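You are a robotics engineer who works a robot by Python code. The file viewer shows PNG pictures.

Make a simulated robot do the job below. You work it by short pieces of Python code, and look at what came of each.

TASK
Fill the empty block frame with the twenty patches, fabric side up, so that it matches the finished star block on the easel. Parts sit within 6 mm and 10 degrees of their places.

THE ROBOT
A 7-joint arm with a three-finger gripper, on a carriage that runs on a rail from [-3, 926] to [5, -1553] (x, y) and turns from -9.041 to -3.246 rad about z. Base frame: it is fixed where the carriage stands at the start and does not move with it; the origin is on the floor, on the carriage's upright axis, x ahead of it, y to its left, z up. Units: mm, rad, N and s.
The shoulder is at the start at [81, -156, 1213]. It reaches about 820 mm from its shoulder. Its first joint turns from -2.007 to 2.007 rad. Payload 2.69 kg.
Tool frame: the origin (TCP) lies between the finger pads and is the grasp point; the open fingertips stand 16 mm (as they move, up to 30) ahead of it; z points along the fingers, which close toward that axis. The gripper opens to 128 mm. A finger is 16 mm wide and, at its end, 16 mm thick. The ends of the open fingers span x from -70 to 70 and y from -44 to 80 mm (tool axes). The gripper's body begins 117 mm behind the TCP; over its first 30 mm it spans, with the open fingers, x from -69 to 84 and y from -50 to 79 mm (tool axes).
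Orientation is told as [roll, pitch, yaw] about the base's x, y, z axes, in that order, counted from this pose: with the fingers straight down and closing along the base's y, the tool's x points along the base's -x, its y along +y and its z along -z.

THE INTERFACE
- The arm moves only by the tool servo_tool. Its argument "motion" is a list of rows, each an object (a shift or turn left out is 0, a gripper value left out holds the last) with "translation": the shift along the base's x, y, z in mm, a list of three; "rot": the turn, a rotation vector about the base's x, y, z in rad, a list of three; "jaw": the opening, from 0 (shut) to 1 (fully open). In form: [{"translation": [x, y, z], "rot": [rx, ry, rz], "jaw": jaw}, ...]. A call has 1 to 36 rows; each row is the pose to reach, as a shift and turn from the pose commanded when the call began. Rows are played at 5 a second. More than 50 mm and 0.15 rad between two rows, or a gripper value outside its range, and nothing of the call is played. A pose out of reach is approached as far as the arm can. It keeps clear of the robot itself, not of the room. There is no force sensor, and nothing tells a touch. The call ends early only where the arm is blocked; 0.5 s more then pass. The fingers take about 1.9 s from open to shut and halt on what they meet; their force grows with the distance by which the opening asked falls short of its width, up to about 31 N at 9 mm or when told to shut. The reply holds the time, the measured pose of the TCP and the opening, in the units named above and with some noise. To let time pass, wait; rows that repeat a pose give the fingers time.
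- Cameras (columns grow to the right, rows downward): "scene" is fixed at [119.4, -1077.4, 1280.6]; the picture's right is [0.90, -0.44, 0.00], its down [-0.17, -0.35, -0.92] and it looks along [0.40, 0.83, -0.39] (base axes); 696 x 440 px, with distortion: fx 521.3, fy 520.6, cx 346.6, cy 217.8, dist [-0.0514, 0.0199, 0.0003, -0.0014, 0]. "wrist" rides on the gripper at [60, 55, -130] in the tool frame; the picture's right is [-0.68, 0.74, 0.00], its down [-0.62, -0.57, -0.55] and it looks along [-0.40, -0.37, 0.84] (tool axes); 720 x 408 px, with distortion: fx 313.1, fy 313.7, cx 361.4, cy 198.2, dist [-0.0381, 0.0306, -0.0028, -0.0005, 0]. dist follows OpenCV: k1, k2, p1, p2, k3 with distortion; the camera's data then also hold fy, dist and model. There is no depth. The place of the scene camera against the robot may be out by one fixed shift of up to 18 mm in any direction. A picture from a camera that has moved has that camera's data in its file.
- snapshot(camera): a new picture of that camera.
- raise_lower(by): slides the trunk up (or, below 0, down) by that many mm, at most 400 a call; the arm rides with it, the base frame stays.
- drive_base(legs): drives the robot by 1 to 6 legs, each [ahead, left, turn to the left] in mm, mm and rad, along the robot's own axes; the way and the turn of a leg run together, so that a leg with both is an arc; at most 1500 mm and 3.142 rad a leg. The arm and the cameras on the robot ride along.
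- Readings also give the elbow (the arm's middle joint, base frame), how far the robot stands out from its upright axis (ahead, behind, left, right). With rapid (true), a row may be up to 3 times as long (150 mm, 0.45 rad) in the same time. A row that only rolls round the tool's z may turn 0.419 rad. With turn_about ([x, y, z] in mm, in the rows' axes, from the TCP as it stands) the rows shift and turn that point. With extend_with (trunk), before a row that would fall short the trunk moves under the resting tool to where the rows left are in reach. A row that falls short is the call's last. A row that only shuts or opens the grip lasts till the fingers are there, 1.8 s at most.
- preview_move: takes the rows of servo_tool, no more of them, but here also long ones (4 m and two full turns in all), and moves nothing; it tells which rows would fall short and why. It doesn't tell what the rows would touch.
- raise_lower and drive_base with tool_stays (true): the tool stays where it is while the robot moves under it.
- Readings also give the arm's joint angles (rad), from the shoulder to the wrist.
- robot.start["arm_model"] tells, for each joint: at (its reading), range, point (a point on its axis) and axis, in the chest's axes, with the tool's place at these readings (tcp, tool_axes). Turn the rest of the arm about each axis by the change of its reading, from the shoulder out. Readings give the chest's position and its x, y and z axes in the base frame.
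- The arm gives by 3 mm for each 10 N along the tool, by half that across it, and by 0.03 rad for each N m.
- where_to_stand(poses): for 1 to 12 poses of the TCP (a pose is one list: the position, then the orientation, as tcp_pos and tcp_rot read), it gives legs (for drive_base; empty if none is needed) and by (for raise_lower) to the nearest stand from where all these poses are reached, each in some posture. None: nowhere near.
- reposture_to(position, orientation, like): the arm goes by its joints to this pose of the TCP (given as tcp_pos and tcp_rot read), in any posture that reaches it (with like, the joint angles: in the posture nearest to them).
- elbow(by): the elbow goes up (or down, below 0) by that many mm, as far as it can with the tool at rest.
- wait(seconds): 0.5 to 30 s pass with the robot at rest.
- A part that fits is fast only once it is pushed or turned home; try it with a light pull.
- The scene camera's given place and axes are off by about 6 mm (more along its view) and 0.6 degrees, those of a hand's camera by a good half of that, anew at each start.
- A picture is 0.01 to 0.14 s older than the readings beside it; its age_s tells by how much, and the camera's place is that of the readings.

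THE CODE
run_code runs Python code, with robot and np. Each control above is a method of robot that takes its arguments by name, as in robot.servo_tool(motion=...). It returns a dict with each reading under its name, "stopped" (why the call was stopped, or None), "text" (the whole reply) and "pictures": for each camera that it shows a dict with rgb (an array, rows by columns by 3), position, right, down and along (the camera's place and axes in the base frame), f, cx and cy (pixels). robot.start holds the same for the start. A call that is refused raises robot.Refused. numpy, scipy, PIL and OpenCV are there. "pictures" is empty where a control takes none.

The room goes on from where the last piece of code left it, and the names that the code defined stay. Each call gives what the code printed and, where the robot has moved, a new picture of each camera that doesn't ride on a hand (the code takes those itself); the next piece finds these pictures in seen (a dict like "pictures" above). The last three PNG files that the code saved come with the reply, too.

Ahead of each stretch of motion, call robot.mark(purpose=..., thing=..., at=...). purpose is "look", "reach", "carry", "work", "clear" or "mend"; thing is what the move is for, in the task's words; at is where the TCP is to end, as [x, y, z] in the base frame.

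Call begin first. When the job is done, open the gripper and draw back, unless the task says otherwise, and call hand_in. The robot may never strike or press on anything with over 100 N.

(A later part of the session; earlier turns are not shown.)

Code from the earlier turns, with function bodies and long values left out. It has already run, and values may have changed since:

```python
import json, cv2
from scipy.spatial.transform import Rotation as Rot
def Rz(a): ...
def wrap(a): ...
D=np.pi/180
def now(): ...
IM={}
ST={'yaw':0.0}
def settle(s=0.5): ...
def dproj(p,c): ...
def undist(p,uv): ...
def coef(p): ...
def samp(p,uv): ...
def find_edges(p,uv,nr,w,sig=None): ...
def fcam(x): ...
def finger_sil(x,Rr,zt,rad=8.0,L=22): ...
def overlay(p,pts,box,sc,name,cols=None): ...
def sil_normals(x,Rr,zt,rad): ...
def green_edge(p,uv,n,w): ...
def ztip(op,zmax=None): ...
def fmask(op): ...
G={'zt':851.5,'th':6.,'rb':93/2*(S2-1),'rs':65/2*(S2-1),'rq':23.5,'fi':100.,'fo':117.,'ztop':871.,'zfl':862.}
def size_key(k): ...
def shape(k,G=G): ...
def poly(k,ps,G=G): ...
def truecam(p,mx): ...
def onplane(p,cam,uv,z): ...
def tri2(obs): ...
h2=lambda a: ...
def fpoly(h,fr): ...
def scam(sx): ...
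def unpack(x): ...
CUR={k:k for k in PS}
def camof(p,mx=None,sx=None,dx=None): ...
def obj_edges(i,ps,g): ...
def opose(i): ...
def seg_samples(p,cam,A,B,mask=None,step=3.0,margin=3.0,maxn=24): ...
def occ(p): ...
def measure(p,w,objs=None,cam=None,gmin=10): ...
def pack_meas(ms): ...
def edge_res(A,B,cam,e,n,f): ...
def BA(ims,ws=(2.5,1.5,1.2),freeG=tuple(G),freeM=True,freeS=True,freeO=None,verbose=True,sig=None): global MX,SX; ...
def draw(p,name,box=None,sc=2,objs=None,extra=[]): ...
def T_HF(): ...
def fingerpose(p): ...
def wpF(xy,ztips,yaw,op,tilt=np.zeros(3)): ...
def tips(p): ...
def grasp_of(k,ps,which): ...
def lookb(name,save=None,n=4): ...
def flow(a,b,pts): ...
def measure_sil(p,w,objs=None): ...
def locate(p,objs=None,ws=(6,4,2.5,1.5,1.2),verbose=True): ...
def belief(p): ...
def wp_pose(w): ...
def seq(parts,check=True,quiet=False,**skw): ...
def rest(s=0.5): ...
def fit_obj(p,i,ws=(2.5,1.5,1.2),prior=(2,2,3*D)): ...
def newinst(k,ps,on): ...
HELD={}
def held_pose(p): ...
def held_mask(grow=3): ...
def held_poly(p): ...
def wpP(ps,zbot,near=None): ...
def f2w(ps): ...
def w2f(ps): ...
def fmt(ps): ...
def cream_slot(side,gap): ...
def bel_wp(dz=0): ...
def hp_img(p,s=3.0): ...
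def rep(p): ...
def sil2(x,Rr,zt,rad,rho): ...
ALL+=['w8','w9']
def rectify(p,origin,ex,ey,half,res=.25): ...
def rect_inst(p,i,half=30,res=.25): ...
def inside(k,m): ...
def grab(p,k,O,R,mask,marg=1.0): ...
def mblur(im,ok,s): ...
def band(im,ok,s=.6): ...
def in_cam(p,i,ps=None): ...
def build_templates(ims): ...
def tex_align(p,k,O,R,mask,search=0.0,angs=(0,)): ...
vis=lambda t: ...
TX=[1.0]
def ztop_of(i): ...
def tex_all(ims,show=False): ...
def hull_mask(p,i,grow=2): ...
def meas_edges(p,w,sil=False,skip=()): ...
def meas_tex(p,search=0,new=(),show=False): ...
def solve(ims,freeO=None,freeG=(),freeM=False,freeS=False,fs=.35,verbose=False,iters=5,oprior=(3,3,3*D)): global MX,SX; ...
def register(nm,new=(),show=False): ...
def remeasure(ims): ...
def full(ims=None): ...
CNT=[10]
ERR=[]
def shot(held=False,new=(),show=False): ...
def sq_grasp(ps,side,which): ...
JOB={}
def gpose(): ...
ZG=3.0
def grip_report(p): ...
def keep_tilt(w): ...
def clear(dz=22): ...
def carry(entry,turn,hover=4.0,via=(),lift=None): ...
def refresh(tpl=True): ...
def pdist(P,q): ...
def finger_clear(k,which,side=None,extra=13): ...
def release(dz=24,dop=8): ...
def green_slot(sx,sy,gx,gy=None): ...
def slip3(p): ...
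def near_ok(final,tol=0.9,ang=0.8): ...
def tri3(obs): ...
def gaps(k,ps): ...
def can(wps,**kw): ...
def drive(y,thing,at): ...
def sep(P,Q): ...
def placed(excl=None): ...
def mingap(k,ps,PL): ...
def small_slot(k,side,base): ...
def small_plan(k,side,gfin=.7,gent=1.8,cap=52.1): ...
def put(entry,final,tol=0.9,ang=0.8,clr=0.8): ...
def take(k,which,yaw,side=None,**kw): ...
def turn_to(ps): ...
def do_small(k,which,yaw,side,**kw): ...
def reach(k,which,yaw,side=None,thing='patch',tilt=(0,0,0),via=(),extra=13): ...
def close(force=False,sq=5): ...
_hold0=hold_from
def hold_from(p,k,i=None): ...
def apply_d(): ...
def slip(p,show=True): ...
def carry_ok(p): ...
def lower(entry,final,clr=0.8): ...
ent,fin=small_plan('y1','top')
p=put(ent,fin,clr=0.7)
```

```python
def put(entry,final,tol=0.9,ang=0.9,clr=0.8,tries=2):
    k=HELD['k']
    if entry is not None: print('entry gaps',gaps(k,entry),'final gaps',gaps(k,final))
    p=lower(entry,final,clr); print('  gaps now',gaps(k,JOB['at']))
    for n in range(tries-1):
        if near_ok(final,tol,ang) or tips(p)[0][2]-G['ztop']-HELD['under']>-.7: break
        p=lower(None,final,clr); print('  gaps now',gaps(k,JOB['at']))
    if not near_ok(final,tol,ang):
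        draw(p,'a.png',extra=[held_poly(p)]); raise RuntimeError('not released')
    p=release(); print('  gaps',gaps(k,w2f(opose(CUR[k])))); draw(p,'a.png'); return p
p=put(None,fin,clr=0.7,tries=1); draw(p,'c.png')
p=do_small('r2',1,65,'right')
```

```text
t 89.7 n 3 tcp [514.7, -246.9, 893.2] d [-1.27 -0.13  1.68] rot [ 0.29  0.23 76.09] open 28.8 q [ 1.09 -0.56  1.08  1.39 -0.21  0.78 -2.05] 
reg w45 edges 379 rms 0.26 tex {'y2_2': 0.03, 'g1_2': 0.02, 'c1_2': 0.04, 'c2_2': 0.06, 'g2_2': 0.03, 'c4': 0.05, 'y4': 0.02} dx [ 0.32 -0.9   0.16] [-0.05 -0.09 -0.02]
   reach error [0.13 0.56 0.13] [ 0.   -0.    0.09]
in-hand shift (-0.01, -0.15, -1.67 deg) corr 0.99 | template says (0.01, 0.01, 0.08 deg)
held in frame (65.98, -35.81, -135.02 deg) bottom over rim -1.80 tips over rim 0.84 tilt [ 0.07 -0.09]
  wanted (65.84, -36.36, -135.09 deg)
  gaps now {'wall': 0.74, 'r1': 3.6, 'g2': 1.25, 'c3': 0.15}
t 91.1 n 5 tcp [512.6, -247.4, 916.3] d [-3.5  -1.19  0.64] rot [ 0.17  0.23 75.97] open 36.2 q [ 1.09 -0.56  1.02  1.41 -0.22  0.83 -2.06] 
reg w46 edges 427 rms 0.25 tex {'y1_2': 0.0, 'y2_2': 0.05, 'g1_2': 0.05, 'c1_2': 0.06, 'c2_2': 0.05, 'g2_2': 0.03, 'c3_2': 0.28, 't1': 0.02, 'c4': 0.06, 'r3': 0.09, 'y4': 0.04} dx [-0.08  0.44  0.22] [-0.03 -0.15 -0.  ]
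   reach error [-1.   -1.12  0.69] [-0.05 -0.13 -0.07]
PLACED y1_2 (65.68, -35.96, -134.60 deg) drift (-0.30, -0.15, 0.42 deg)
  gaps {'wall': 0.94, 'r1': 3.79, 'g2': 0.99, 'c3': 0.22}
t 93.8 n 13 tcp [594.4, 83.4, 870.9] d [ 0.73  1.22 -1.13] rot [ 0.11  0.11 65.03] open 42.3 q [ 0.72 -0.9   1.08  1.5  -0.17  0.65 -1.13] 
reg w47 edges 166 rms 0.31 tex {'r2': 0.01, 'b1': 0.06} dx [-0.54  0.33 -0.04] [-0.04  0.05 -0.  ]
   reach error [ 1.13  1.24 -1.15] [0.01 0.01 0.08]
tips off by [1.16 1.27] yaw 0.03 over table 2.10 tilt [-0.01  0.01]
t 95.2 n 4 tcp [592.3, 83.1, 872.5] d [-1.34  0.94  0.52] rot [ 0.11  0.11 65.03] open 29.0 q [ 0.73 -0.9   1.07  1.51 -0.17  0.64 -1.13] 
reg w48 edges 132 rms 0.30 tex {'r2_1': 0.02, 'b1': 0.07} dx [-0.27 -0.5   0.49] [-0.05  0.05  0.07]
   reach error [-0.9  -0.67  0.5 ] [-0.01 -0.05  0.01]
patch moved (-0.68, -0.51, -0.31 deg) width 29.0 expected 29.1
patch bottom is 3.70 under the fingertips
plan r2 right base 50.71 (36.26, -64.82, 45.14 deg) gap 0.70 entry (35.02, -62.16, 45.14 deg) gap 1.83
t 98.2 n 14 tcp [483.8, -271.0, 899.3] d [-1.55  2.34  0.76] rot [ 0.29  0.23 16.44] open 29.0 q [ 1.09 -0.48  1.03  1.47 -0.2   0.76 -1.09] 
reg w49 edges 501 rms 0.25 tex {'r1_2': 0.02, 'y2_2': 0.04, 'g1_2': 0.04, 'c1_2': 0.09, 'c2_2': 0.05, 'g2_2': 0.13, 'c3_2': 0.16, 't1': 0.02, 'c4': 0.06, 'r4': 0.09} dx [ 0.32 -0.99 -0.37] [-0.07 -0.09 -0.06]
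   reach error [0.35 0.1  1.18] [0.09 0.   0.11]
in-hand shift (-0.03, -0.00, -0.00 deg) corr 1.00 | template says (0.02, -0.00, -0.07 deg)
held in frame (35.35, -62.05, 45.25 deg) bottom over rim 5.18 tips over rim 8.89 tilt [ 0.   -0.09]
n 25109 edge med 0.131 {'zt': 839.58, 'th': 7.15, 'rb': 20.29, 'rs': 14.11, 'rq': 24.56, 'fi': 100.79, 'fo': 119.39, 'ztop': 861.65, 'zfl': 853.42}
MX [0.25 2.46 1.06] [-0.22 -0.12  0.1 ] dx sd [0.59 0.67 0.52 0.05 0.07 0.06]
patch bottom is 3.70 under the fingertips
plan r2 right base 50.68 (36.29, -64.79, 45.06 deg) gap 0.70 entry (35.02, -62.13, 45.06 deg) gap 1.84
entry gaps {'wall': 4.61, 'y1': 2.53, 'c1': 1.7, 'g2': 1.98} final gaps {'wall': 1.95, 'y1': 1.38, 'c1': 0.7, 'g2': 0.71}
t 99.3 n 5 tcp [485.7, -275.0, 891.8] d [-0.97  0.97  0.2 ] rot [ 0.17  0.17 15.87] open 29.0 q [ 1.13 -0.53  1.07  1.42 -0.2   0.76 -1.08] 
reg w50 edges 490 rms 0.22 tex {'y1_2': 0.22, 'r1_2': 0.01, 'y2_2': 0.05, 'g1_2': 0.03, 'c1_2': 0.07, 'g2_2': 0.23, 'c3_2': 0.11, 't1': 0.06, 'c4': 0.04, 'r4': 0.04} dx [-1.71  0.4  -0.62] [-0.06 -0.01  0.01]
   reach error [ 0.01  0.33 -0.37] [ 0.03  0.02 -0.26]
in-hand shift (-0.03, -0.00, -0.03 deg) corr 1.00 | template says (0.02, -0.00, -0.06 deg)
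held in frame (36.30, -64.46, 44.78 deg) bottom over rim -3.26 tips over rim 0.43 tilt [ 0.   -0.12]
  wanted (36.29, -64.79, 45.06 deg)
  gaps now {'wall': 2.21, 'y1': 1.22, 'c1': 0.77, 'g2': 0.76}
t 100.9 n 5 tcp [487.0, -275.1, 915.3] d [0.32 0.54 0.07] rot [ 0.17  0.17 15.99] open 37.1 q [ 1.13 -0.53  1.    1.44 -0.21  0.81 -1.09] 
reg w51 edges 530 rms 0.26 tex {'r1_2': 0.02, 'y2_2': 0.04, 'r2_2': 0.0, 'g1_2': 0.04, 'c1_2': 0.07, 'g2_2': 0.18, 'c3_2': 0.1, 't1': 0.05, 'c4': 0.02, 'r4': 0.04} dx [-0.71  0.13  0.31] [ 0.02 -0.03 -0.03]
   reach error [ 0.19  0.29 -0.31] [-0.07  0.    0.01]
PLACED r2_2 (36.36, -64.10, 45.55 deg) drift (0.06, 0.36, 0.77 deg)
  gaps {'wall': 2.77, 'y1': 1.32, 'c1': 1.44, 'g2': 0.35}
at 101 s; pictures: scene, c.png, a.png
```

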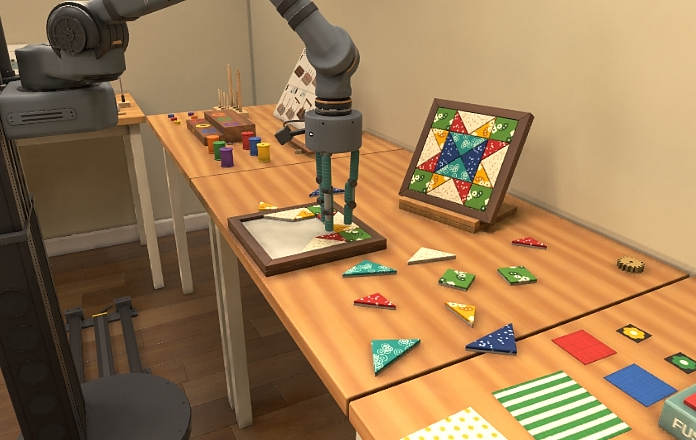

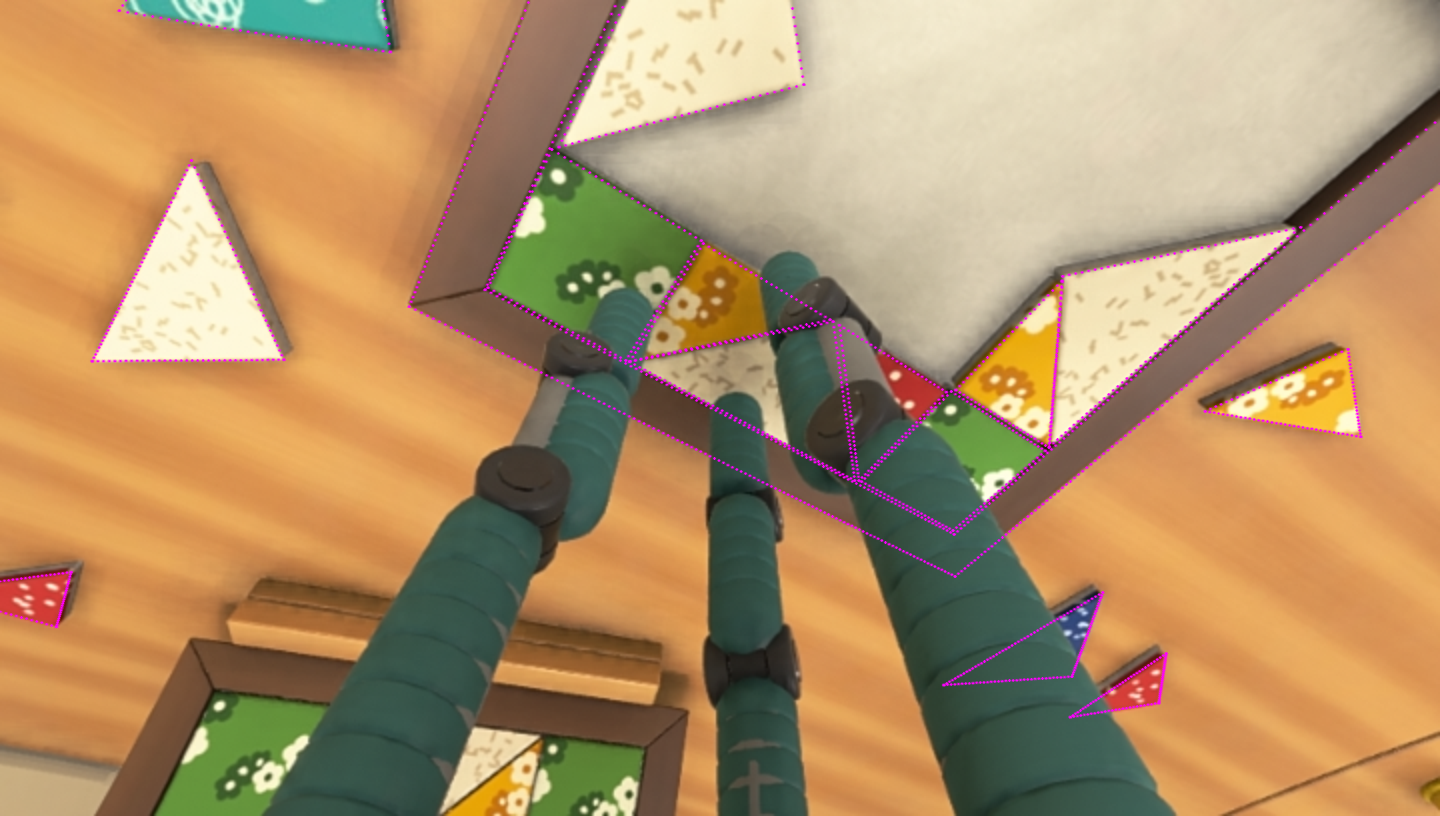

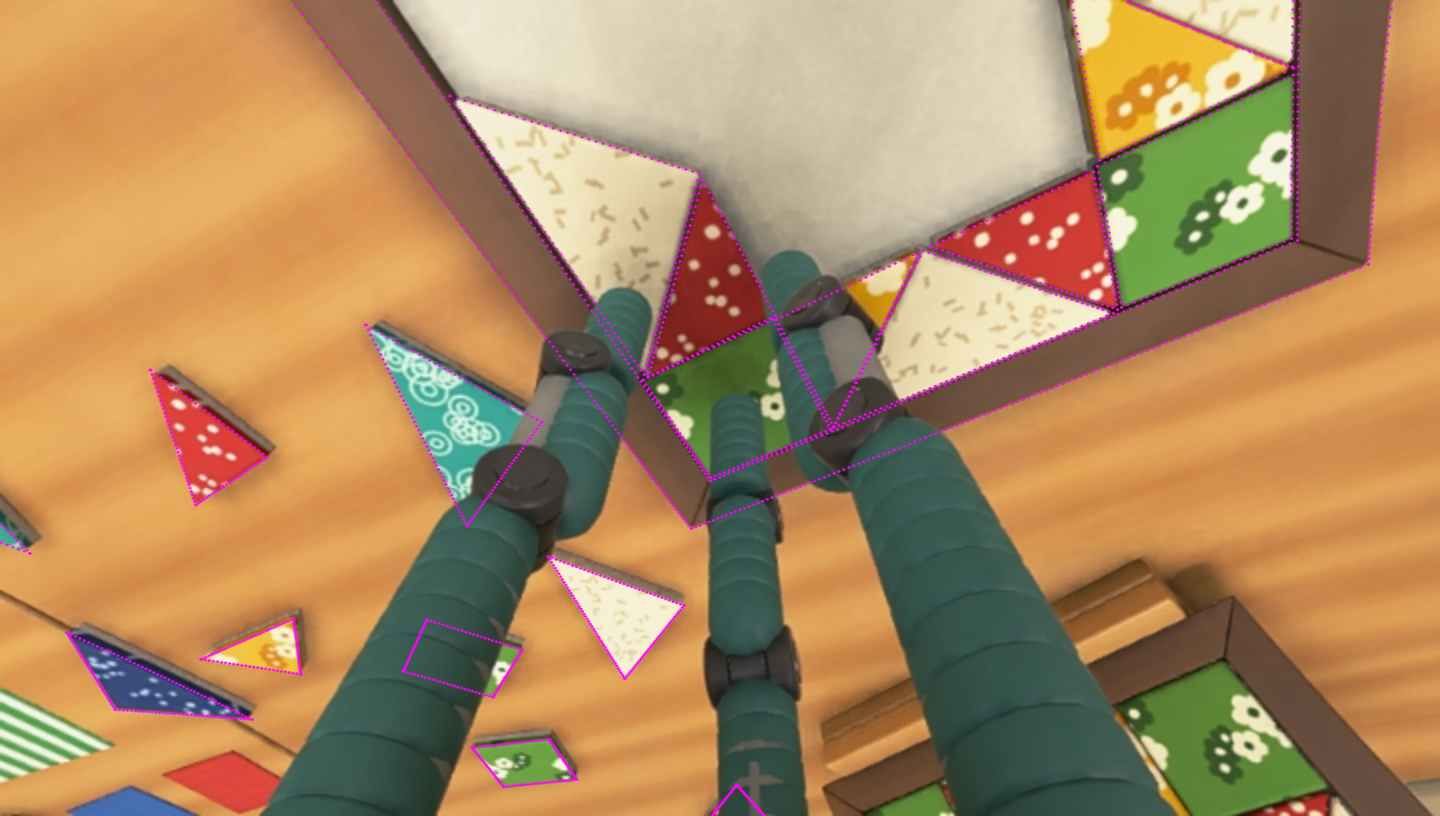

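```python
y0=ST['r']['chest position'][1]
robot.mark(purpose='reach',thing='cream patch',at=[618.,-392.,872.])
r=robot.drive_base(legs=[[0,float(-370-y0),0]],tool_stays=True); ST['r']=r; print(r['text']); ST['bel']=now(); p=shot(); draw(p,'a.png')
for w in range(3): print(w,finger_clear('c4',w))
for k in ('g3','g4'):
    print(k,fmt(opose(k)))
    for s in range(4): print('  side',s,'dir',round(wrap(opose(k)[2]+s*np.pi/2)/D),[finger_clear(k,w,s)[0] for w in range(3)],finger_clear(k,0,s)[1])
```

```text
t: 111.1
tcp_pos: [487.1, -270.6, 915.6]
tcp_rot: [0.003, 0.003, 0.275]
opening: 37.1
joint angles: [0.597, -1.15, 0.787, 1.967, -0.103, 0.45, 0.152]
elbow: [389.0, -332.9, 1395.9]
trunk travel left (down, up): [-838.0, 152.0]
robot x, y, heading: [2.7, -367.7, -0.001]
stands out: [548.0, 218.0, 1503.0, 1398.0]
chest position: [2.2, -366.2, 1221.3]
chest axes: [[1.0, -0.0002, 0.0], [0.0002, 1.0, -0.0001], [0.0, 0.0001, 1.0]]
reg w52 edges 520 rms 0.27 tex {'r1_2': 0.02, 'y2_2': 0.04, 'r2_2': 0.02, 'g1_2': 0.06, 'c1_2': 0.07, 'g2_2': 0.17, 'c3_2': 0.1, 't1': 0.03, 'c4': 0.05, 'r4': 0.07} dx [ 0.01 -0.21  0.81] [ 0.05 -0.08 -0.03]
   reach error [ 0.01 -0.21  0.81] [ 0.05 -0.08 -0.03]
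0 (np.float64(168.9), [(21.5, 'g3'), (74.8, 'g3'), (38.4, 'F')])
1 (np.float64(48.9), [(38.4, 'F'), (21.5, 'g3'), (74.8, 'g3')])
2 (np.float64(-71.1), [(74.8, 'g3'), (38.4, 'F'), (21.5, 'g3')])
g3 (613.17, -489.03, -55.92 deg)
  side 0 dir -56 [np.float64(-145.9), np.float64(94.1), np.float64(-25.9)] [(27.8, 'g4'), (39.2, 'c4'), (37.3, 'y3')]
  side 1 dir 34 [np.float64(-55.9), np.float64(-175.9), np.float64(64.1)] [(24.6, 'c4'), (44.0, 'c4'), (47.3, 'g4')]
  side 2 dir 124 [np.float64(34.1), np.float64(-85.9), np.float64(154.1)] [(24.3, 'c4'), (35.9, 'y3'), (43.8, 'c4')]
  side 3 dir -146 [np.float64(124.1), np.float64(4.1), np.float64(-115.9)] [(12.7, 'y3'), (43.1, 'g4'), (39.4, 'c4')]
g4 (714.42, -523.60, 164.66 deg)
  side 0 dir 165 [np.float64(74.7), np.float64(-45.3), np.float64(-165.3)] [(5.0, 'g3'), (81.1, 'g3'), (72.8, 'g3')]
  side 1 dir -105 [np.float64(164.7), np.float64(44.7), np.float64(-75.3)] [(93.7, 'g3'), (100.6, 'r3'), (26.5, 'g3')]
  side 2 dir -15 [np.float64(-105.3), np.float64(134.7), np.float64(14.7)] [(90.3, 'r3'), (66.7, 'g3'), (75.6, 'g3')]
  side 3 dir 75 [np.float64(-15.3), np.float64(-135.3), np.float64(104.7)] [(70.2, 'c4'), (28.2, 'g3'), (103.1, 'g3')]
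at 111 s; pictures: scene, a.png
```

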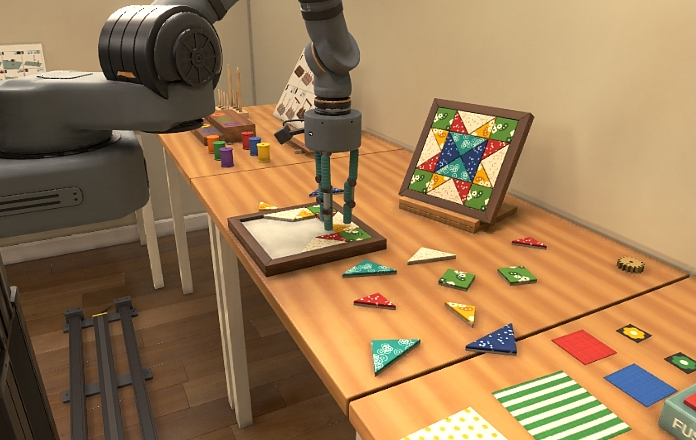

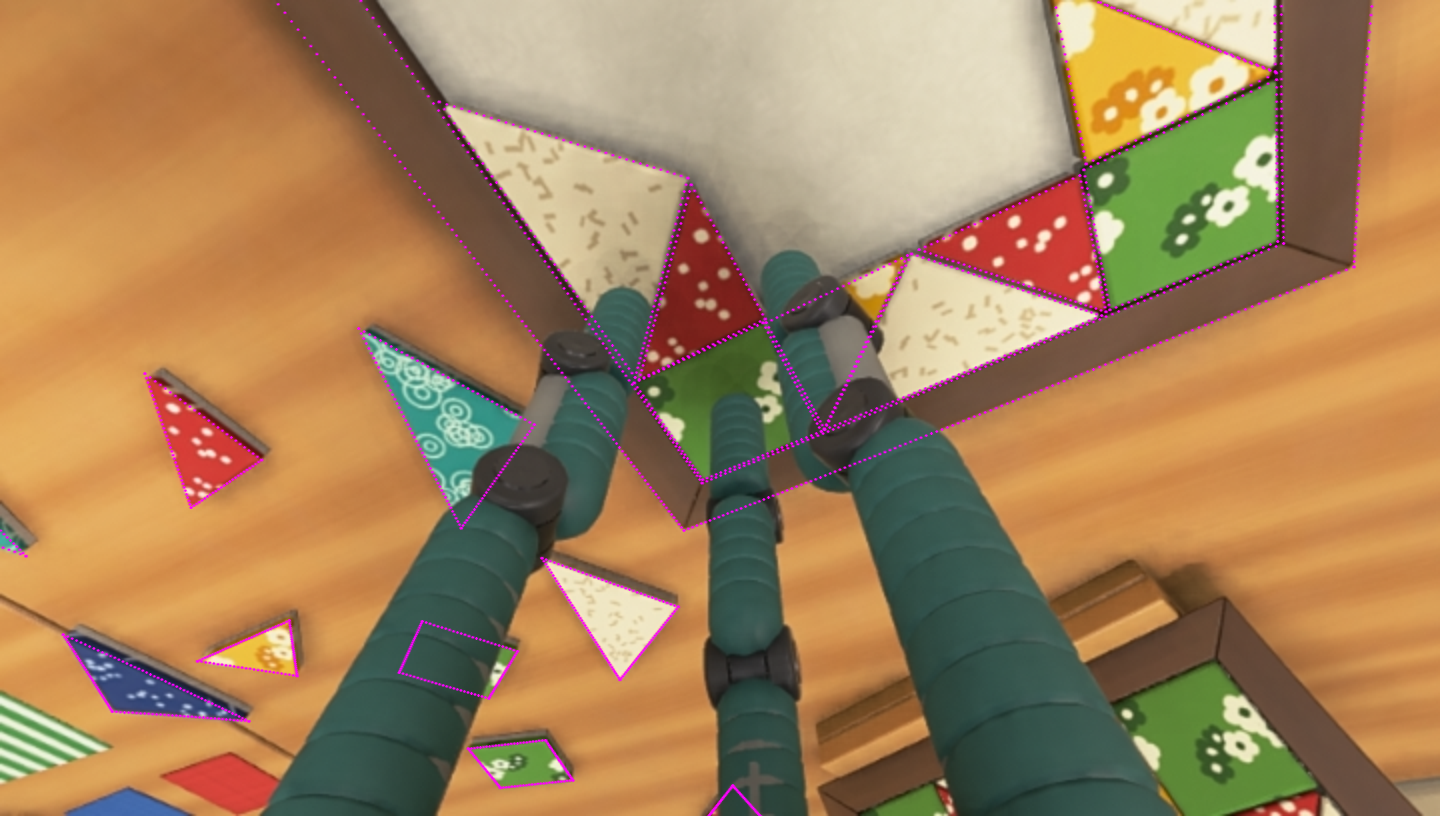

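```python
take('c4',1,48.9); ent=cream_slot('bottom',1.8); p=carry(ent,turn_to(ent)); carry_ok(p)
refresh(); p=put(cream_slot('bottom',1.8),cream_slot('bottom',0.4))
```

```text
t 113.2 n 9 tcp [622.1, -391.4, 872.5] d [0.07 0.57 0.06] rot [ 0.23  0.29 48.93] open 54.4 q [ 0.57 -0.7   1.09  1.43 -0.19  0.72 -0.9 ] 
reg w53 edges 400 rms 0.25 tex {'g2_2': 0.02, 'c4': 0.02, 'r3': 0.28, 'g3': 0.01, 'g4': 0.12} dx [-0.07 -1.6  -0.46] [ 0.   -0.04 -0.06]
   reach error [ 1.12 -0.14 -1.17] [-0.02  0.05  0.02]
tips off by [ 1.18 -0.25] yaw 0.00 over table 2.08 tilt [-0.05 -0.02]
t 114.6 n 4 tcp [619.9, -390.9, 873.0] d [-2.07  0.96  0.61] rot [ 0.23  0.17 48.93] open 41.1 q [ 0.57 -0.71  1.09  1.44 -0.18  0.72 -0.9 ] 
reg w54 edges 417 rms 0.25 tex {'g2_2': 0.01, 'c4_1': 0.04, 'r3': 0.28, 'g3': 0.01, 'g4': 0.13} dx [-0.51 -0.6  -0.53] [-0.05  0.02 -0.  ]
   reach error [-0.13  0.12  0.25] [ 0.05 -0.04  0.02]
patch moved (0.03, 0.18, -1.29 deg) width 41.1 expected 41.7
patch bottom is 3.46 under the fingertips
t 117.9 n 16 tcp [369.2, -212.7, 900.4] d [-1.04  0.33  1.7 ] rot [  0.46   0.11 -27.73] open 41.1 q [ 0.55 -1.49  0.77  2.24 -0.02  0.15  1.36] 
reg w55 edges 234 rms 0.23 tex {'y1_2': 0.04, 'r1_2': 0.03, 'y2_2': 0.03, 'g1_2': 0.02, 'c1_2': 0.07, 'c2_2': 0.07, 'c3_2': 0.11, 't1': 0.07} dx [-0.27 -0.78  0.57] [ 0.05 -0.02  0.02]
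   reach error [-2.02  0.28  1.17] [ 0.18 -0.11  0.03]
in-hand shift (0.04, -0.02, 0.04 deg) corr 0.96 | template says (-0.02, 0.02, -0.05 deg)
held in frame (-80.63, 0.37, 0.08 deg) bottom over rim 5.18 tips over rim 8.64 tilt [-0.11 -0.18]
n 28088 edge med 0.132 {'zt': 839.53, 'th': 7.17, 'rb': 20.28, 'rs': 14.11, 'rq': 24.56, 'fi': 100.79, 'fo': 119.41, 'ztop': 861.59, 'zfl': 853.38}
MX [0.31 2.44 1.09] [-0.23 -0.12  0.09] dx sd [0.6  0.69 0.52 0.05 0.07 0.06]
patch bottom is 3.49 under the fingertips
entry gaps {'wall': 1.8} final gaps {'wall': 0.4}
t 119.0 n 5 tcp [369.0, -212.1, 891.8] d [ 0.18  1.03 -0.22] rot [  0.29   0.11 -27.85] open 41.1 q [ 0.56 -1.49  0.8   2.23 -0.01  0.13  1.36] 
reg w56 edges 216 rms 0.31 tex {'y1_2': 0.03, 'r1_2': 0.04, 'y2_2': 0.02, 'g1_2': 0.04, 'c1_2': 0.09, 'c2_2': 0.08, 'c3_2': 0.1, 't1': 0.07} dx [-0.45 -1.16  0.56] [-0.08  0.05  0.09]
   reach error [ 0.51 -0.31 -0.01] [-0.    0.03  0.16]
in-hand shift (0.04, -0.02, 0.04 deg) corr 0.96 | template says (-0.02, 0.01, -0.05 deg)
held in frame (-79.63, -0.33, 0.15 deg) bottom over rim -2.70 tips over rim 0.80 tilt [-0.1  -0.16]
  wanted (-80.11, 0.00, 0.00 deg)
  gaps now {'wall': 0.75}
t 120.5 n 5 tcp [370.0, -213.5, 916.9] d [ 0.67 -0.06  0.89] rot [  0.4    0.11 -27.79] open 48.9 q [ 0.54 -1.47  0.7   2.25 -0.04  0.21  1.35] 
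reg w57 edges 298 rms 0.33 tex {'y1_2': 0.02, 'r1_2': 0.02, 'y2_2': 0.01, 'g1_2': 0.02, 'c1_2': 0.07, 'c2_2': 0.05, 'c3_2': 0.08, 't1': 0.07, 'c4_2': 0.0} dx [-0.41  0.82  0.34] [ 0.05 -0.05  0.05]
   reach error [-0.07 -0.36  0.8 ] [ 0.02 -0.03 -0.02]
PLACED c4_2 (-79.49, -0.47, 0.53 deg) drift (0.14, -0.14, 0.37 deg)
  gaps {'wall': 0.57}
at 121 s; pictures: scene, a.png
```

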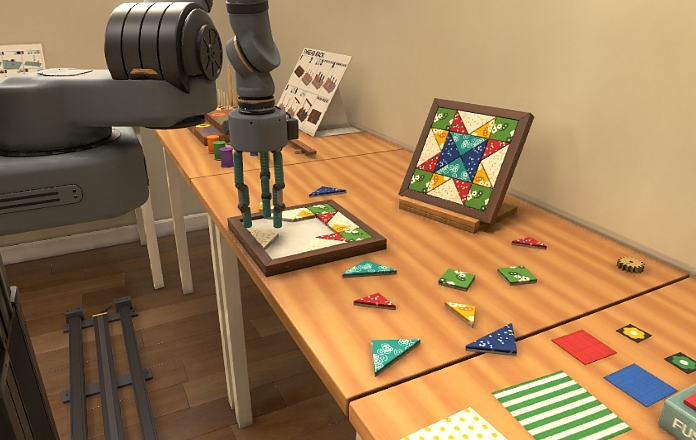

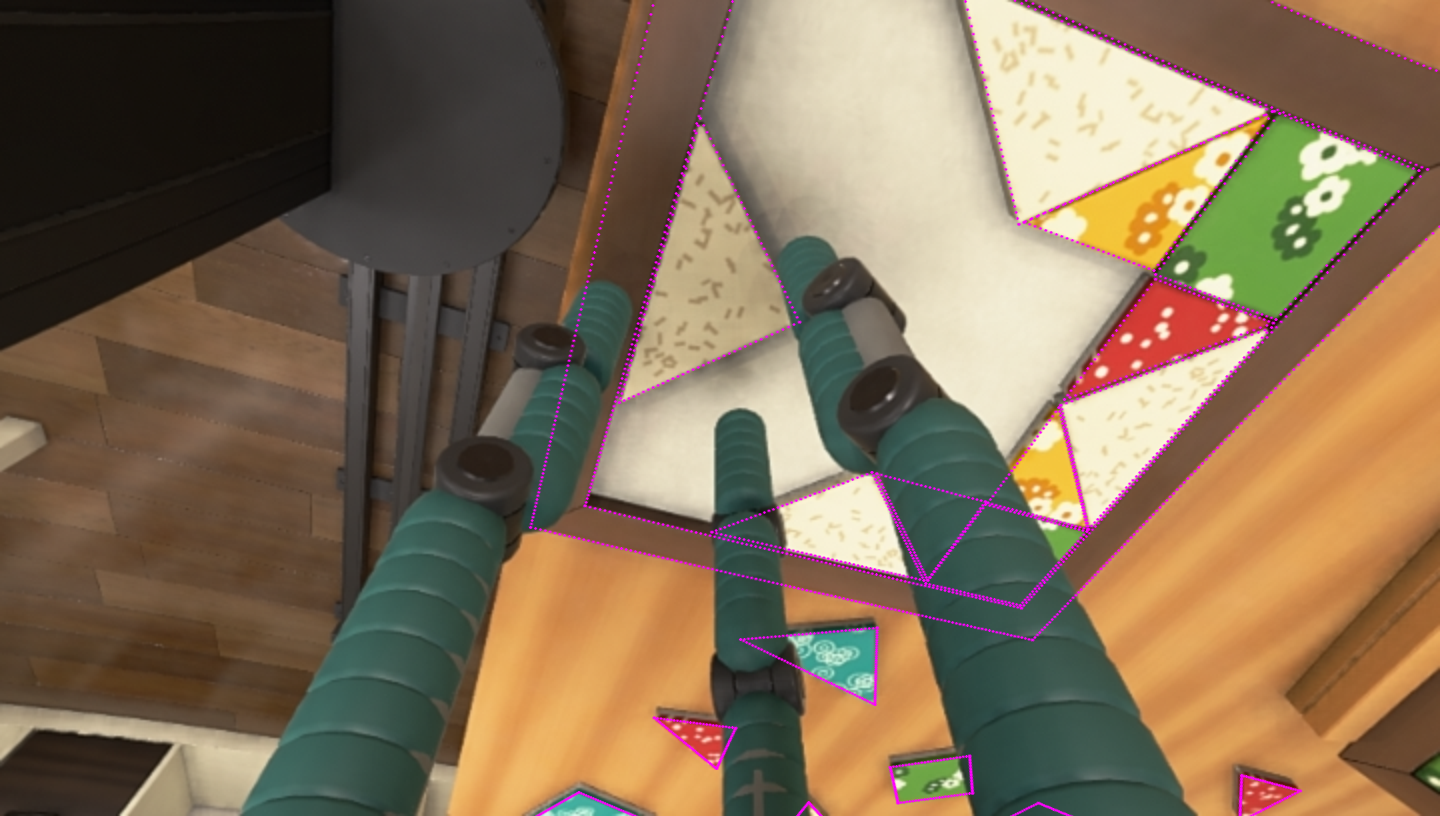

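```python
def close(force=False,sq=5):
    k=JOB['k']; xy,yw,wd=gpose(); o,dy,z=JOB['off']; parts=[]
    if force or np.linalg.norm(o)>2.6 or abs(dy)>2 or not 1.9<z<4.3: parts=[('move',[keep_tilt(wpF(xy,G['zt']+ZG+.2,yw,wd))]),('hold',1)]
    seq(parts+[('jaw',wd-sq),('hold',1)])
    i=newinst(k,opose(CUR[k]),'t'); old=opose(i).copy(); p=shot(new=[i]); print('patch moved',fmt(opose(i)-old),'width',ST['r']['opening'],'expected %.1f'%wd)
    JOB['wd']=wd; hold_from(p,k); return p
def do_green(k,which,yaw,side,sx,sy):
    take(k,which,yaw,side=side); ent=green_slot(sx,sy,1.45); p=carry(ent,turn_to(ent)); carry_ok(p)
    refresh(); return put(green_slot(sx,sy,1.45),green_slot(sx,sy,.35),clr=.7)
p=do_green('g3',2,-26,0,-1,1)
```

```text
t 123.4 n 14 tcp [625.1, -505.4, 871.7] d [ 1.69  0.4  -0.39] rot [  0.     0.23 -26.18] open 71.5 q [ 0.66 -0.56  1.12  1.38 -0.19  0.76  0.16] 
reg w58 edges 380 rms 0.38 tex {'g3': 0.02, 'g4': 0.22, 'r4': 0.11, 'b2': 0.5} dx [-1.33  0.8   0.33] [-0.1   0.14 -0.16]
   reach error [ 0.41  0.55 -0.22] [-0.15  0.3  -0.31]
tips off by [0.07 0.31] yaw -0.27 over table 3.02 tilt [-0.3  -0.15]
t 124.4 n 2 tcp [625.0, -505.1, 871.9] d [1.18 0.15 0.03] rot [  0.     0.23 -26.18] open 58.9 q [ 0.66 -0.56  1.12  1.38 -0.19  0.76  0.16] 
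reg w59 edges 350 rms 0.45 tex {'g3_1': 0.04, 'r4': 0.04} dx [-1.1   1.5   1.38] [ 0.07 -0.09 -0.02]
   reach error [0.26 0.96 1.17] [ 0.16 -0.24  0.14]
patch moved (1.04, 0.28, 0.04 deg) width 58.9 expected 59.2
patch bottom is 4.18 under the fingertips
t 127.7 n 16 tcp [392.4, -137.9, 897.2] d [ 0.87 -0.12 -1.9 ] rot [-0.17 -0.11 30.71] open 58.9 q [ 0.41 -1.42  0.85  1.97 -0.1   0.37  0.39] 
reg w60 edges 406 rms 0.28 tex {'y1_2': 0.07, 'r1_2': 0.05, 'g1_2': 0.07, 'c1_2': 0.04, 'b1': 0.14, 'c2_2': 0.07, 'g2_2': 0.18, 'c3_2': 0.08, 't1': 0.07, 'c4_2': 0.13, 'y4': 0.15} dx [ 0.42  0.31 -0.27] [ 0.1   0.01 -0.08]
   reach error [ 1.   -0.72 -2.81] [-0.05 -0.43  0.09]
in-hand shift (-0.00, -0.01, 0.04 deg) corr 1.00 | template says (0.03, -0.00, 0.01 deg)
held in frame (-73.60, 73.99, 0.13 deg) bottom over rim 1.06 tips over rim 5.37 tilt [-0.43  0.05]
n 30020 edge med 0.134 {'zt': 839.44, 'th': 7.16, 'rb': 20.28, 'rs': 14.12, 'rq': 24.54, 'fi': 100.78, 'fo': 119.42, 'ztop': 861.51, 'zfl': 853.35}
MX [0.36 2.36 1.11] [-0.23 -0.12  0.08] dx sd [0.62 0.71 0.53 0.05 0.07 0.06]
patch bottom is 4.17 under the fingertips
entry gaps {'wall': 1.45, 'c2': 1.17, 'c4': 2.14} final gaps {'wall': 0.35, 'c2': 2.08, 'c4': 3.07}
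t 128.8 n 5 tcp [390.2, -136.8, 893.4] d [-0.03 -0.11  1.84] rot [-0.17 -0.17 30.6 ] open 58.9 q [ 0.41 -1.43  0.87  1.97 -0.11  0.35  0.41] 
reg w61 edges 396 rms 0.29 tex {'y1_2': 0.04, 'r1_2': 0.03, 'g1_2': 0.05, 'c1_2': 0.05, 'b1': 0.08, 'c2_2': 0.05, 'g2_2': 0.16, 'c3_2': 0.06, 't1': 0.06, 'c4_2': 0.03, 'y4': 0.05} dx [ 0.05  0.2  -0.49] [ 0.01 -0.01 -0.08]
   reach error [ 0.26 -1.29  1.11] [-0.01 -0.1   0.01]
in-hand shift (0.01, -0.02, 0.04 deg) corr 1.00 | template says (0.03, -0.01, 0.01 deg)
held in frame (-75.62, 74.58, 0.01 deg) bottom over rim -2.53 tips over rim 1.80 tilt [-0.53  0.11]
  wanted (-75.89, 75.89, 0.00 deg)
  gaps now {'wall': 0.61, 'c2': 2.0, 'c4': 1.75}
t 129.5 n 3 tcp [390.0, -134.4, 891.9] d [-0.18  2.27  0.34] rot [-0.17 -0.11 30.6 ] open 58.9 q [ 0.41 -1.42  0.87  1.97 -0.1   0.35  0.4 ] 
reg w62 edges 389 rms 0.32 tex {'y1_2': 0.03, 'r1_2': 0.04, 'g1_2': 0.04, 'c1_2': 0.06, 'b1': 0.07, 'c2_2': 0.04, 'g2_2': 0.2, 'c3_2': 0.05, 't1': 0.05, 'c4_2': 0.02, 'y4': 0.03} dx [ 0.15  0.67 -0.67] [ 0.03 -0.02 -0.04]
   reach error [ 0.36 -0.15 -0.02] [-0.01  0.1   0.02]
in-hand shift (0.01, -0.02, 0.02 deg) corr 1.00 | template says (0.03, -0.01, 0.02 deg)
held in frame (-75.61, 75.72, 0.01 deg) bottom over rim -3.64 tips over rim 0.67 tilt [-0.43  0.12]
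  wanted (-75.89, 75.89, 0.00 deg)
  gaps now {'wall': 0.51, 'c2': 1.8, 'c4': 2.9}
t 130.9 n 5 tcp [389.0, -134.9, 915.9] d [-1.54  1.92  0.37] rot [-0.06 -0.17 30.6 ] open 66.8 q [ 0.4  -1.42  0.79  1.99 -0.12  0.42  0.39] 
reg w63 edges 395 rms 0.27 tex {'y1_2': 0.04, 'r1_2': 0.04, 'g1_2': 0.04, 'c1_2': 0.02, 'c2_2': 0.02, 'g2_2': 0.15, 'c3_2': 0.03, 't1': 0.05, 'c4_2': 0.02, 'g3_2': 0.0, 'y4': 0.02} dx [ 0.95 -0.14 -0.35] [-0.06 -0.06 -0.01]
   reach error [-0.86  1.03  0.29] [ 0.15 -0.06 -0.04]
PLACED g3_2 (-75.84, 75.75, 0.00 deg) drift (-0.23, 0.03, -0.01 deg)
  gaps {'wall': 0.4, 'c2': 2.03, 'c4': 2.93}
at 131 s; pictures: scene, a.png
```

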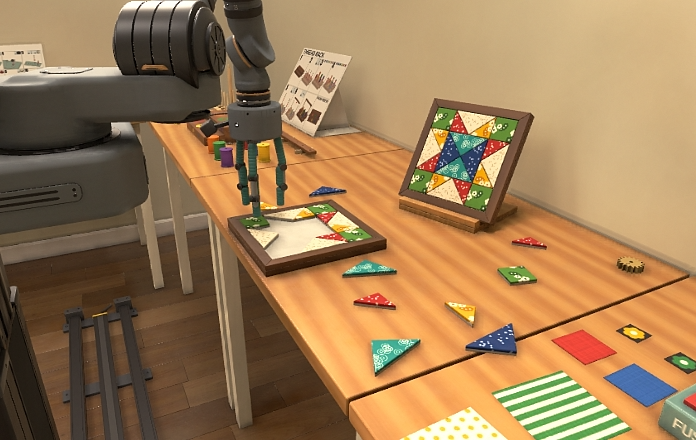

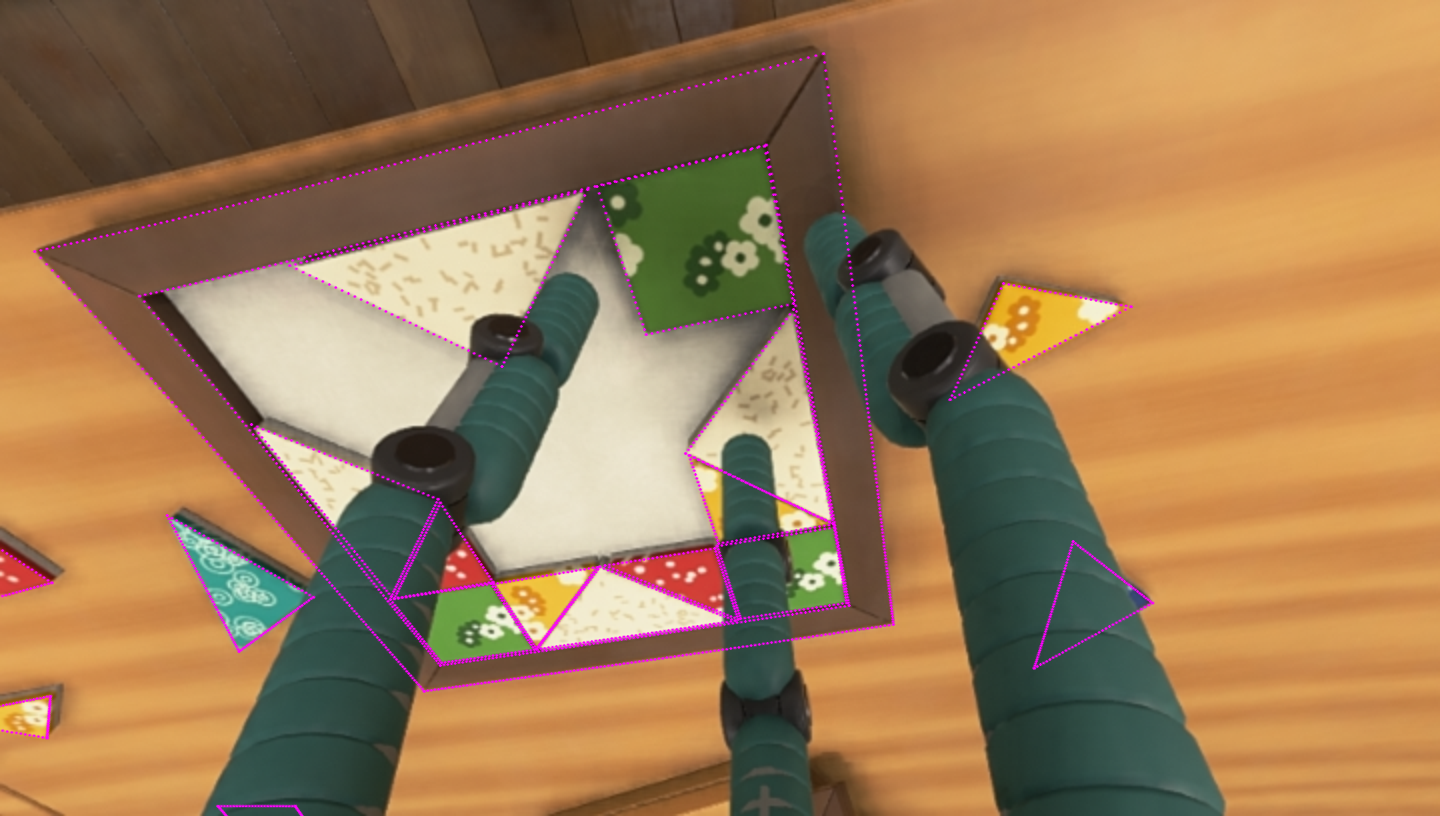

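```python
def register(nm,new=(),show=False,coarse=True):
    p=IM[nm]; p['T']={}
    if coarse:
        for w in (6,4):
            p['M']=meas_edges(p,w,True,new)
            if p['M']: solve([nm],freeO=[],fs=.25*w)
    p['T']=meas_tex(p,3,new); p['M']=meas_edges(p,2.5,True,new); solve([nm],freeO=new,fs=.6)
    for w in (1.5,1.2):
        p['T']=meas_tex(p,0,show=show and w==1.2); p['M']=meas_edges(p,w); rs,sd=solve([nm],freeO=new)
    e=[v for b,v in rs.items() if b[2]=='M']
    print('reg',nm,'edges',sum(len(m[0]) for m in p['M'].values()),'rms %.2f'%(np.median(e) if e else -1),'tex',{b[1]:round(float(v),2) for b,v in rs.items() if b[2]=='T' and (v>.15 or b[1] in new)},len(p['T']),'dx',p['dx'][:3],p['dx'][3:]/D)
    return p
def shot(held=False,new=(),show=False,same=False):
    nm='w%d'%CNT[0]; CNT[0]+=1; p=lookb(nm); p['name']=nm; p['cmd']=ST['bel']
    if held: p['xmask']=held_mask()
    if same: q=IM[ALL[-1]]; p['_h']=q['_h']; p['dx']=q['dx'].copy()
    register(nm,new,show,coarse=not same); ALL.append(nm); h0,R0=ST['bel']; belief(p); h1,R1=ST['bel']
    ERR.append((nm,h1-h0,Rot.from_matrix(R1@R0.T).as_rotvec()/D)); print('   reach error',*ERR[-1][1:]); return p
def close(force=False,sq=5):
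    k=JOB['k']; xy,yw,wd=gpose(); o,dy,z=JOB['off']; parts=[]
    if force or np.linalg.norm(o)>2.6 or abs(dy)>2 or not 1.9<z<4.3: parts=[('move',[keep_tilt(wpF(xy,G['zt']+ZG+.2,yw,wd))]),('hold',1)]
    seq(parts+[('jaw',wd-sq),('hold',1)])
    i=newinst(k,opose(CUR[k]),'t'); old=opose(i).copy(); p=shot(new=[i],same=not parts); print('patch moved',fmt(opose(i)-old),'width',ST['r']['opening'],'expected %.1f'%wd)
    JOB['wd']=wd; hold_from(p,k); return p
p=do_green('g4',0,74.7,0,-1,-1)
```

```text
t 134.3 n 16 tcp [696.7, -516.7, 873.2] d [-1.05  2.03  1.17] rot [ 0.23  0.57 74.54] open 72.9 q [ 0.44 -0.28  1.36  0.79 -0.33  1.17 -1.78] 
reg w64 edges 161 rms 0.38 tex {'g4': 0.01} 2 dx [-0.53 -0.74  0.37] [-0.07  0.02 -0.04]
   reach error [-0.27  0.89  1.08] [-0.43  0.23 -0.25]
tips off by [-0.18  1.07] yaw -0.24 over table 4.34 tilt [-0.23 -0.43]
t 136.0 n 4 tcp [696.3, -518.1, 872.3] d [-1.37  0.8   0.33] rot [ 0.23  0.57 74.89] open 57.6 q [ 0.44 -0.28  1.36  0.79 -0.33  1.16 -1.78] 
reg w65 edges 132 rms 0.42 tex {'g4_1': 0.01} 2 dx [-0.02 -0.48  0.89] [ 0.   -0.03 -0.04]
   reach error [-0.47 -0.18 -0.02] [-0.01 -0.04  0.25]
patch moved (-0.31, 0.24, 0.02 deg) width 57.6 expected 59.2
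patch bottom is 3.11 under the fingertips
t 141.5 n 27 tcp [391.9, -286.2, 896.4] d [-0.94  0.35 -1.62] rot [ -0.11   0.8  -89.04] open 57.6 q [ 0.66 -1.35  0.76  2.34  0.28  0.05  1.94] 
reg w66 edges 270 rms 0.24 tex {'g2_2': 0.21} 6 dx [-0.19  0.7  -0.99] [-0.02  0.21 -0.08]
   reach error [-1.29 -0.39 -2.05] [ 0.18  0.38 -0.06]
in-hand shift (0.00, 0.02, 0.03 deg) corr 1.00 | template says (0.00, -0.01, 0.00 deg)
held in frame (-76.25, -75.04, -0.03 deg) bottom over rim 2.07 tips over rim 5.05 tilt [ 0.38 -0.18]
n 32121 edge med 0.134 {'zt': 839.36, 'th': 7.15, 'rb': 20.28, 'rs': 14.14, 'rq': 24.54, 'fi': 100.78, 'fo': 119.44, 'ztop': 861.42, 'zfl': 853.3}
MX [0.38 2.34 1.19] [-0.23 -0.13  0.07] dx sd [0.59 0.69 0.55 0.06 0.07 0.06]
patch bottom is 3.09 under the fingertips
entry gaps {'wall': 1.45, 'c1': 1.77, 'c4': 0.57} final gaps {'wall': 0.35, 'c1': 2.84, 'c4': 1.67}
t 142.6 n 5 tcp [393.3, -287.0, 891.5] d [ 1.34  0.84 -0.1 ] rot [ -0.11   0.8  -88.92] open 57.6 q [ 0.68 -1.37  0.77  2.32  0.29  0.05  1.93] 
reg w67 edges 270 rms 0.28 tex {'g2_2': 0.17} 6 dx [1.17 0.25 0.36] [0.03 0.06 0.04]
   reach error [0.67 0.35 0.18] [ 0.01 -0.    0.02]
in-hand shift (-0.00, 0.01, 0.03 deg) corr 1.00 | template says (0.00, -0.01, 0.01 deg)
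held in frame (-75.19, -75.58, 0.02 deg) bottom over rim -2.10 tips over rim 0.88 tilt [ 0.37 -0.2 ]
  wanted (-75.89, -75.89, 0.00 deg)
  gaps now {'wall': 0.66, 'c1': 2.13, 'c4': 1.36}
t 144.2 n 5 tcp [393.6, -287.3, 916.2] d [0.97 0.19 0.41] rot [ -0.11   0.92 -88.92] open 65.8 q [ 0.56 -1.22  0.66  2.42  0.23  0.06  1.96] 
reg w68 edges 287 rms 0.33 tex {'g2_2': 0.16, 'g4_2': 0.0} 7 dx [0.85 0.11 0.89] [-0.06  0.11  0.02]
   reach error [0.75 0.03 0.55] [ 0.07 -0.07 -0.02]
PLACED g4_2 (-75.84, -75.17, 0.10 deg) drift (-0.65, 0.40, 0.08 deg)
  gaps {'wall': 0.36, 'c1': 2.75, 'c4': 0.99}
at 144 s; pictures: scene, a.png
```

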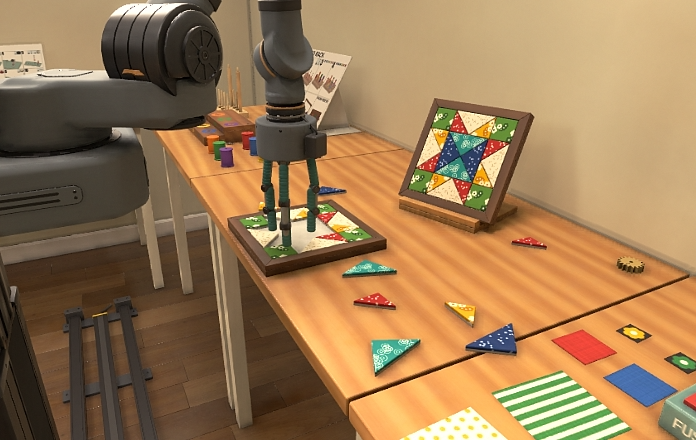

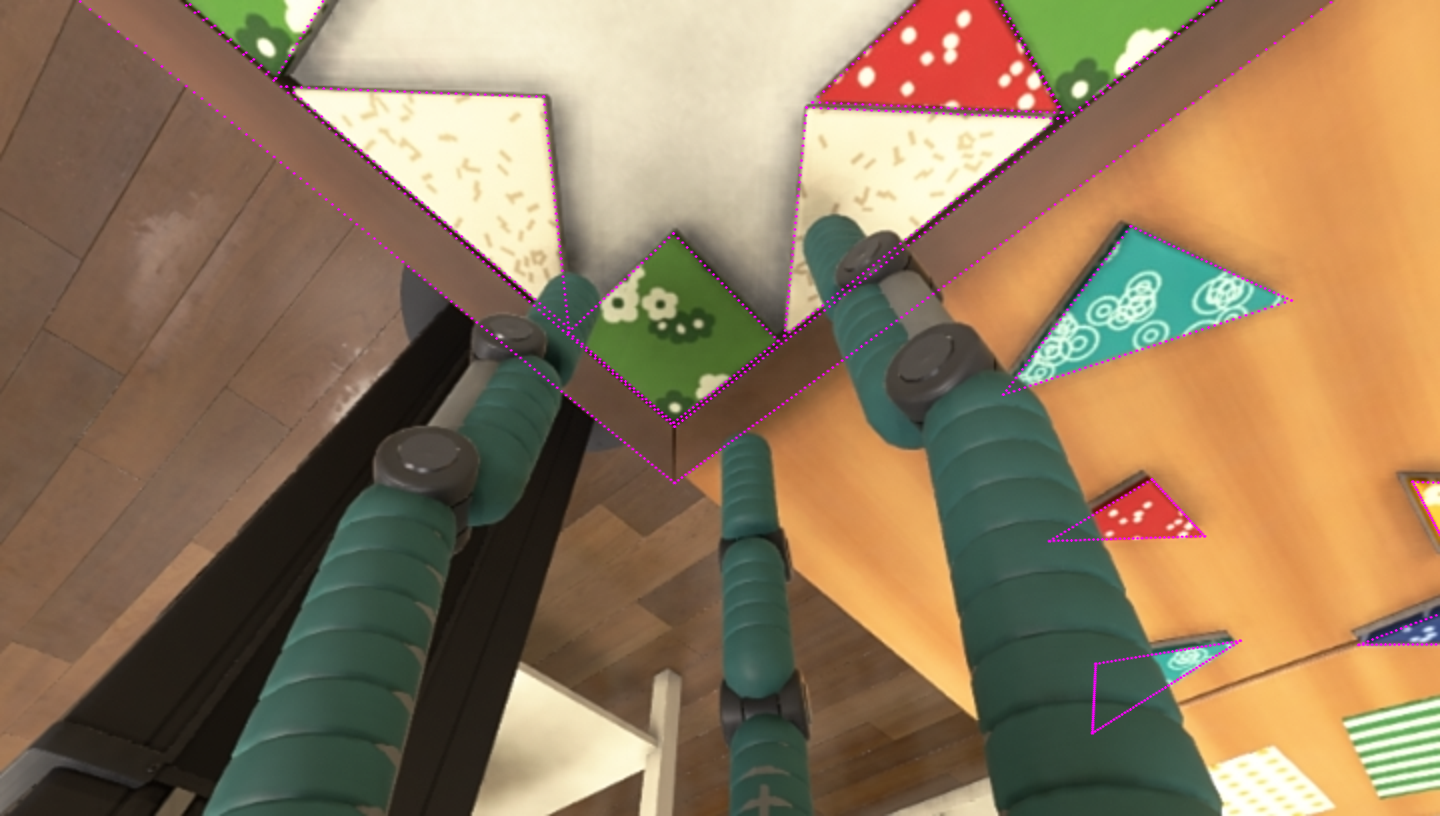

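```python
def do_small(k,which,yaw,side,gfin=.5,turn=None,**kw):
    take(k,which,yaw,**kw); ent,fin=small_plan(k,side,gfin); tr=turn_to(ent)
    if turn is not None: tr=turn+wrap((tr-turn)*D)/D
    p=carry(ent,tr); carry_ok(p)
    refresh(); ent,fin=small_plan(k,side,gfin); return put(ent,fin,clr=.7)
print(finger_clear('r4',2))
p=do_small('r4',2,-100,'left',turn=175)
```

```text
(np.float64(-99.2), [(71.7, 'y3'), (54.3, 't1'), (70.4, 't2')])
t 146.2 n 10 tcp [457.7, -484.7, 873.1] d [-0.03  1.13  1.18] rot [  0.52  -0.11 -99.01] open 41.3 q [ 0.93 -0.96  0.9   2.16 -0.06  0.08  1.77] 
reg w69 edges 340 rms 0.42 tex {'r4': 0.04, 'y3': 0.3, 't2': 0.17, 'b2': 0.27} 5 dx [ 1.32 -0.63  0.4 ] [ 0.25 -0.03 -0.16]
   reach error [-1.25  0.5   0.94] [ 0.   -0.42  0.05]
tips off by [-1.04  0.95] yaw 0.15 over table 4.20 tilt [0.42 0.  ]
t 147.4 n 2 tcp [457.7, -485.0, 873.0] d [1.22 0.34 0.15] rot [  0.52  -0.17 -99.58] open 29.1 q [ 0.94 -0.96  0.9   2.16 -0.06  0.08  1.78] 
reg w70 edges 283 rms 0.41 tex {'r4_1': 0.04, 'y3': 0.36, 'b2': 0.22} 4 dx [ 1.3  -0.66  0.23] [ 0.2  -0.1  -0.59]
   reach error [-0.01 -0.03 -0.18] [-0.05 -0.07 -0.43]
patch moved (-1.19, 0.67, -1.96 deg) width 29.1 expected 29.2
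patch bottom is 4.03 under the fingertips
plan r4 left base 52.10 (-36.46, 66.24, -134.63 deg) gap 0.51 entry (-35.16, 63.12, -134.63 deg) gap 1.96
t 153.4 n 28 tcp [415.1, -148.3, 897.5] d [ 1.14  0.62 -1.24] rot [ 0.17 -0.11 78.32] open 29.1 q [ 0.27 -1.18  0.82  2.06 -0.07  0.31 -0.55] 
reg w71 edges 117 rms 0.28 tex {} 9 dx [-0.06 -1.34  0.65] [-0.    0.08 -0.3 ]
   reach error [ 1.82 -0.62 -1.15] [ 0.26 -0.48  0.21]
in-hand shift (-0.09, -0.01, -0.08 deg) corr 0.99 | template says (-0.00, -0.02, -0.20 deg)
held in frame (-33.07, 62.66, -134.50 deg) bottom over rim 2.85 tips over rim 6.87 tilt [-0.48 -0.26]
n 33703 edge med 0.137 {'zt': 839.23, 'th': 7.16, 'rb': 20.28, 'rs': 14.13, 'rq': 24.54, 'fi': 100.79, 'fo': 119.45, 'ztop': 861.29, 'zfl': 853.16}
MX [0.42 2.49 1.28] [-0.23 -0.12  0.1 ] dx sd [0.61 0.69 0.55 0.06 0.07 0.09]
patch bottom is 3.86 under the fingertips
plan r4 left base 52.10 (-36.47, 66.23, -134.63 deg) gap 0.55 entry (-35.24, 63.21, -134.63 deg) gap 1.95
entry gaps {'wall': 3.57, 'y2': 3.37, 'c2': 1.83, 'g3': 1.78} final gaps {'wall': 0.55, 'y2': 3.19, 'c2': 0.55, 'g3': 0.55}
t 154.4 n 5 tcp [410.6, -145.1, 892.0] d [-1.8   0.73  0.63] rot [ 0.11 -0.06 77.86] open 29.1 q [ 0.27 -1.19  0.84  2.05 -0.07  0.29 -0.52] 
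reg w72 edges 89 rms 0.29 tex {'c2_2': 0.2} 10 dx [ 0.13 -1.33  0.2 ] [0.06 0.03 0.12]
   reach error [-0.14  0.45  0.06] [-0.04 -0.02  0.01]
in-hand shift (-0.10, -0.01, -0.06 deg) corr 0.99 | template says (0.01, -0.00, -0.18 deg)
held in frame (-36.62, 66.66, -134.61 deg) bottom over rim -3.11 tips over rim 0.75 tilt [-0.44 -0.06]
  wanted (-36.47, 66.23, -134.63 deg)
  gaps now {'wall': 0.12, 'y2': 3.39, 'c2': 0.34, 'g3': 0.39}
t 156.0 n 5 tcp [411.5, -144.4, 916.2] d [-0.75  0.98  0.77] rot [ 0.11 -0.06 77.86] open 36.9 q [ 0.26 -1.18  0.75  2.08 -0.08  0.36 -0.54] 
reg w73 edges 94 rms 0.35 tex {'c2_2': 0.26, 'r4_2': 0.0} 10 dx [-0.4   0.28 -0.5 ] [0.12 0.09 0.02]
   reach error [ 0.21 -0.15  1.03] [ 0.04  0.02 -0.03]
PLACED r4_2 (-36.66, 66.42, -134.39 deg) drift (-0.04, -0.25, 0.22 deg)
  gaps {'wall': 0.42, 'y2': 3.35, 'c2': 0.41, 'g3': 0.22}
at 156 s; pictures: scene, a.png
```

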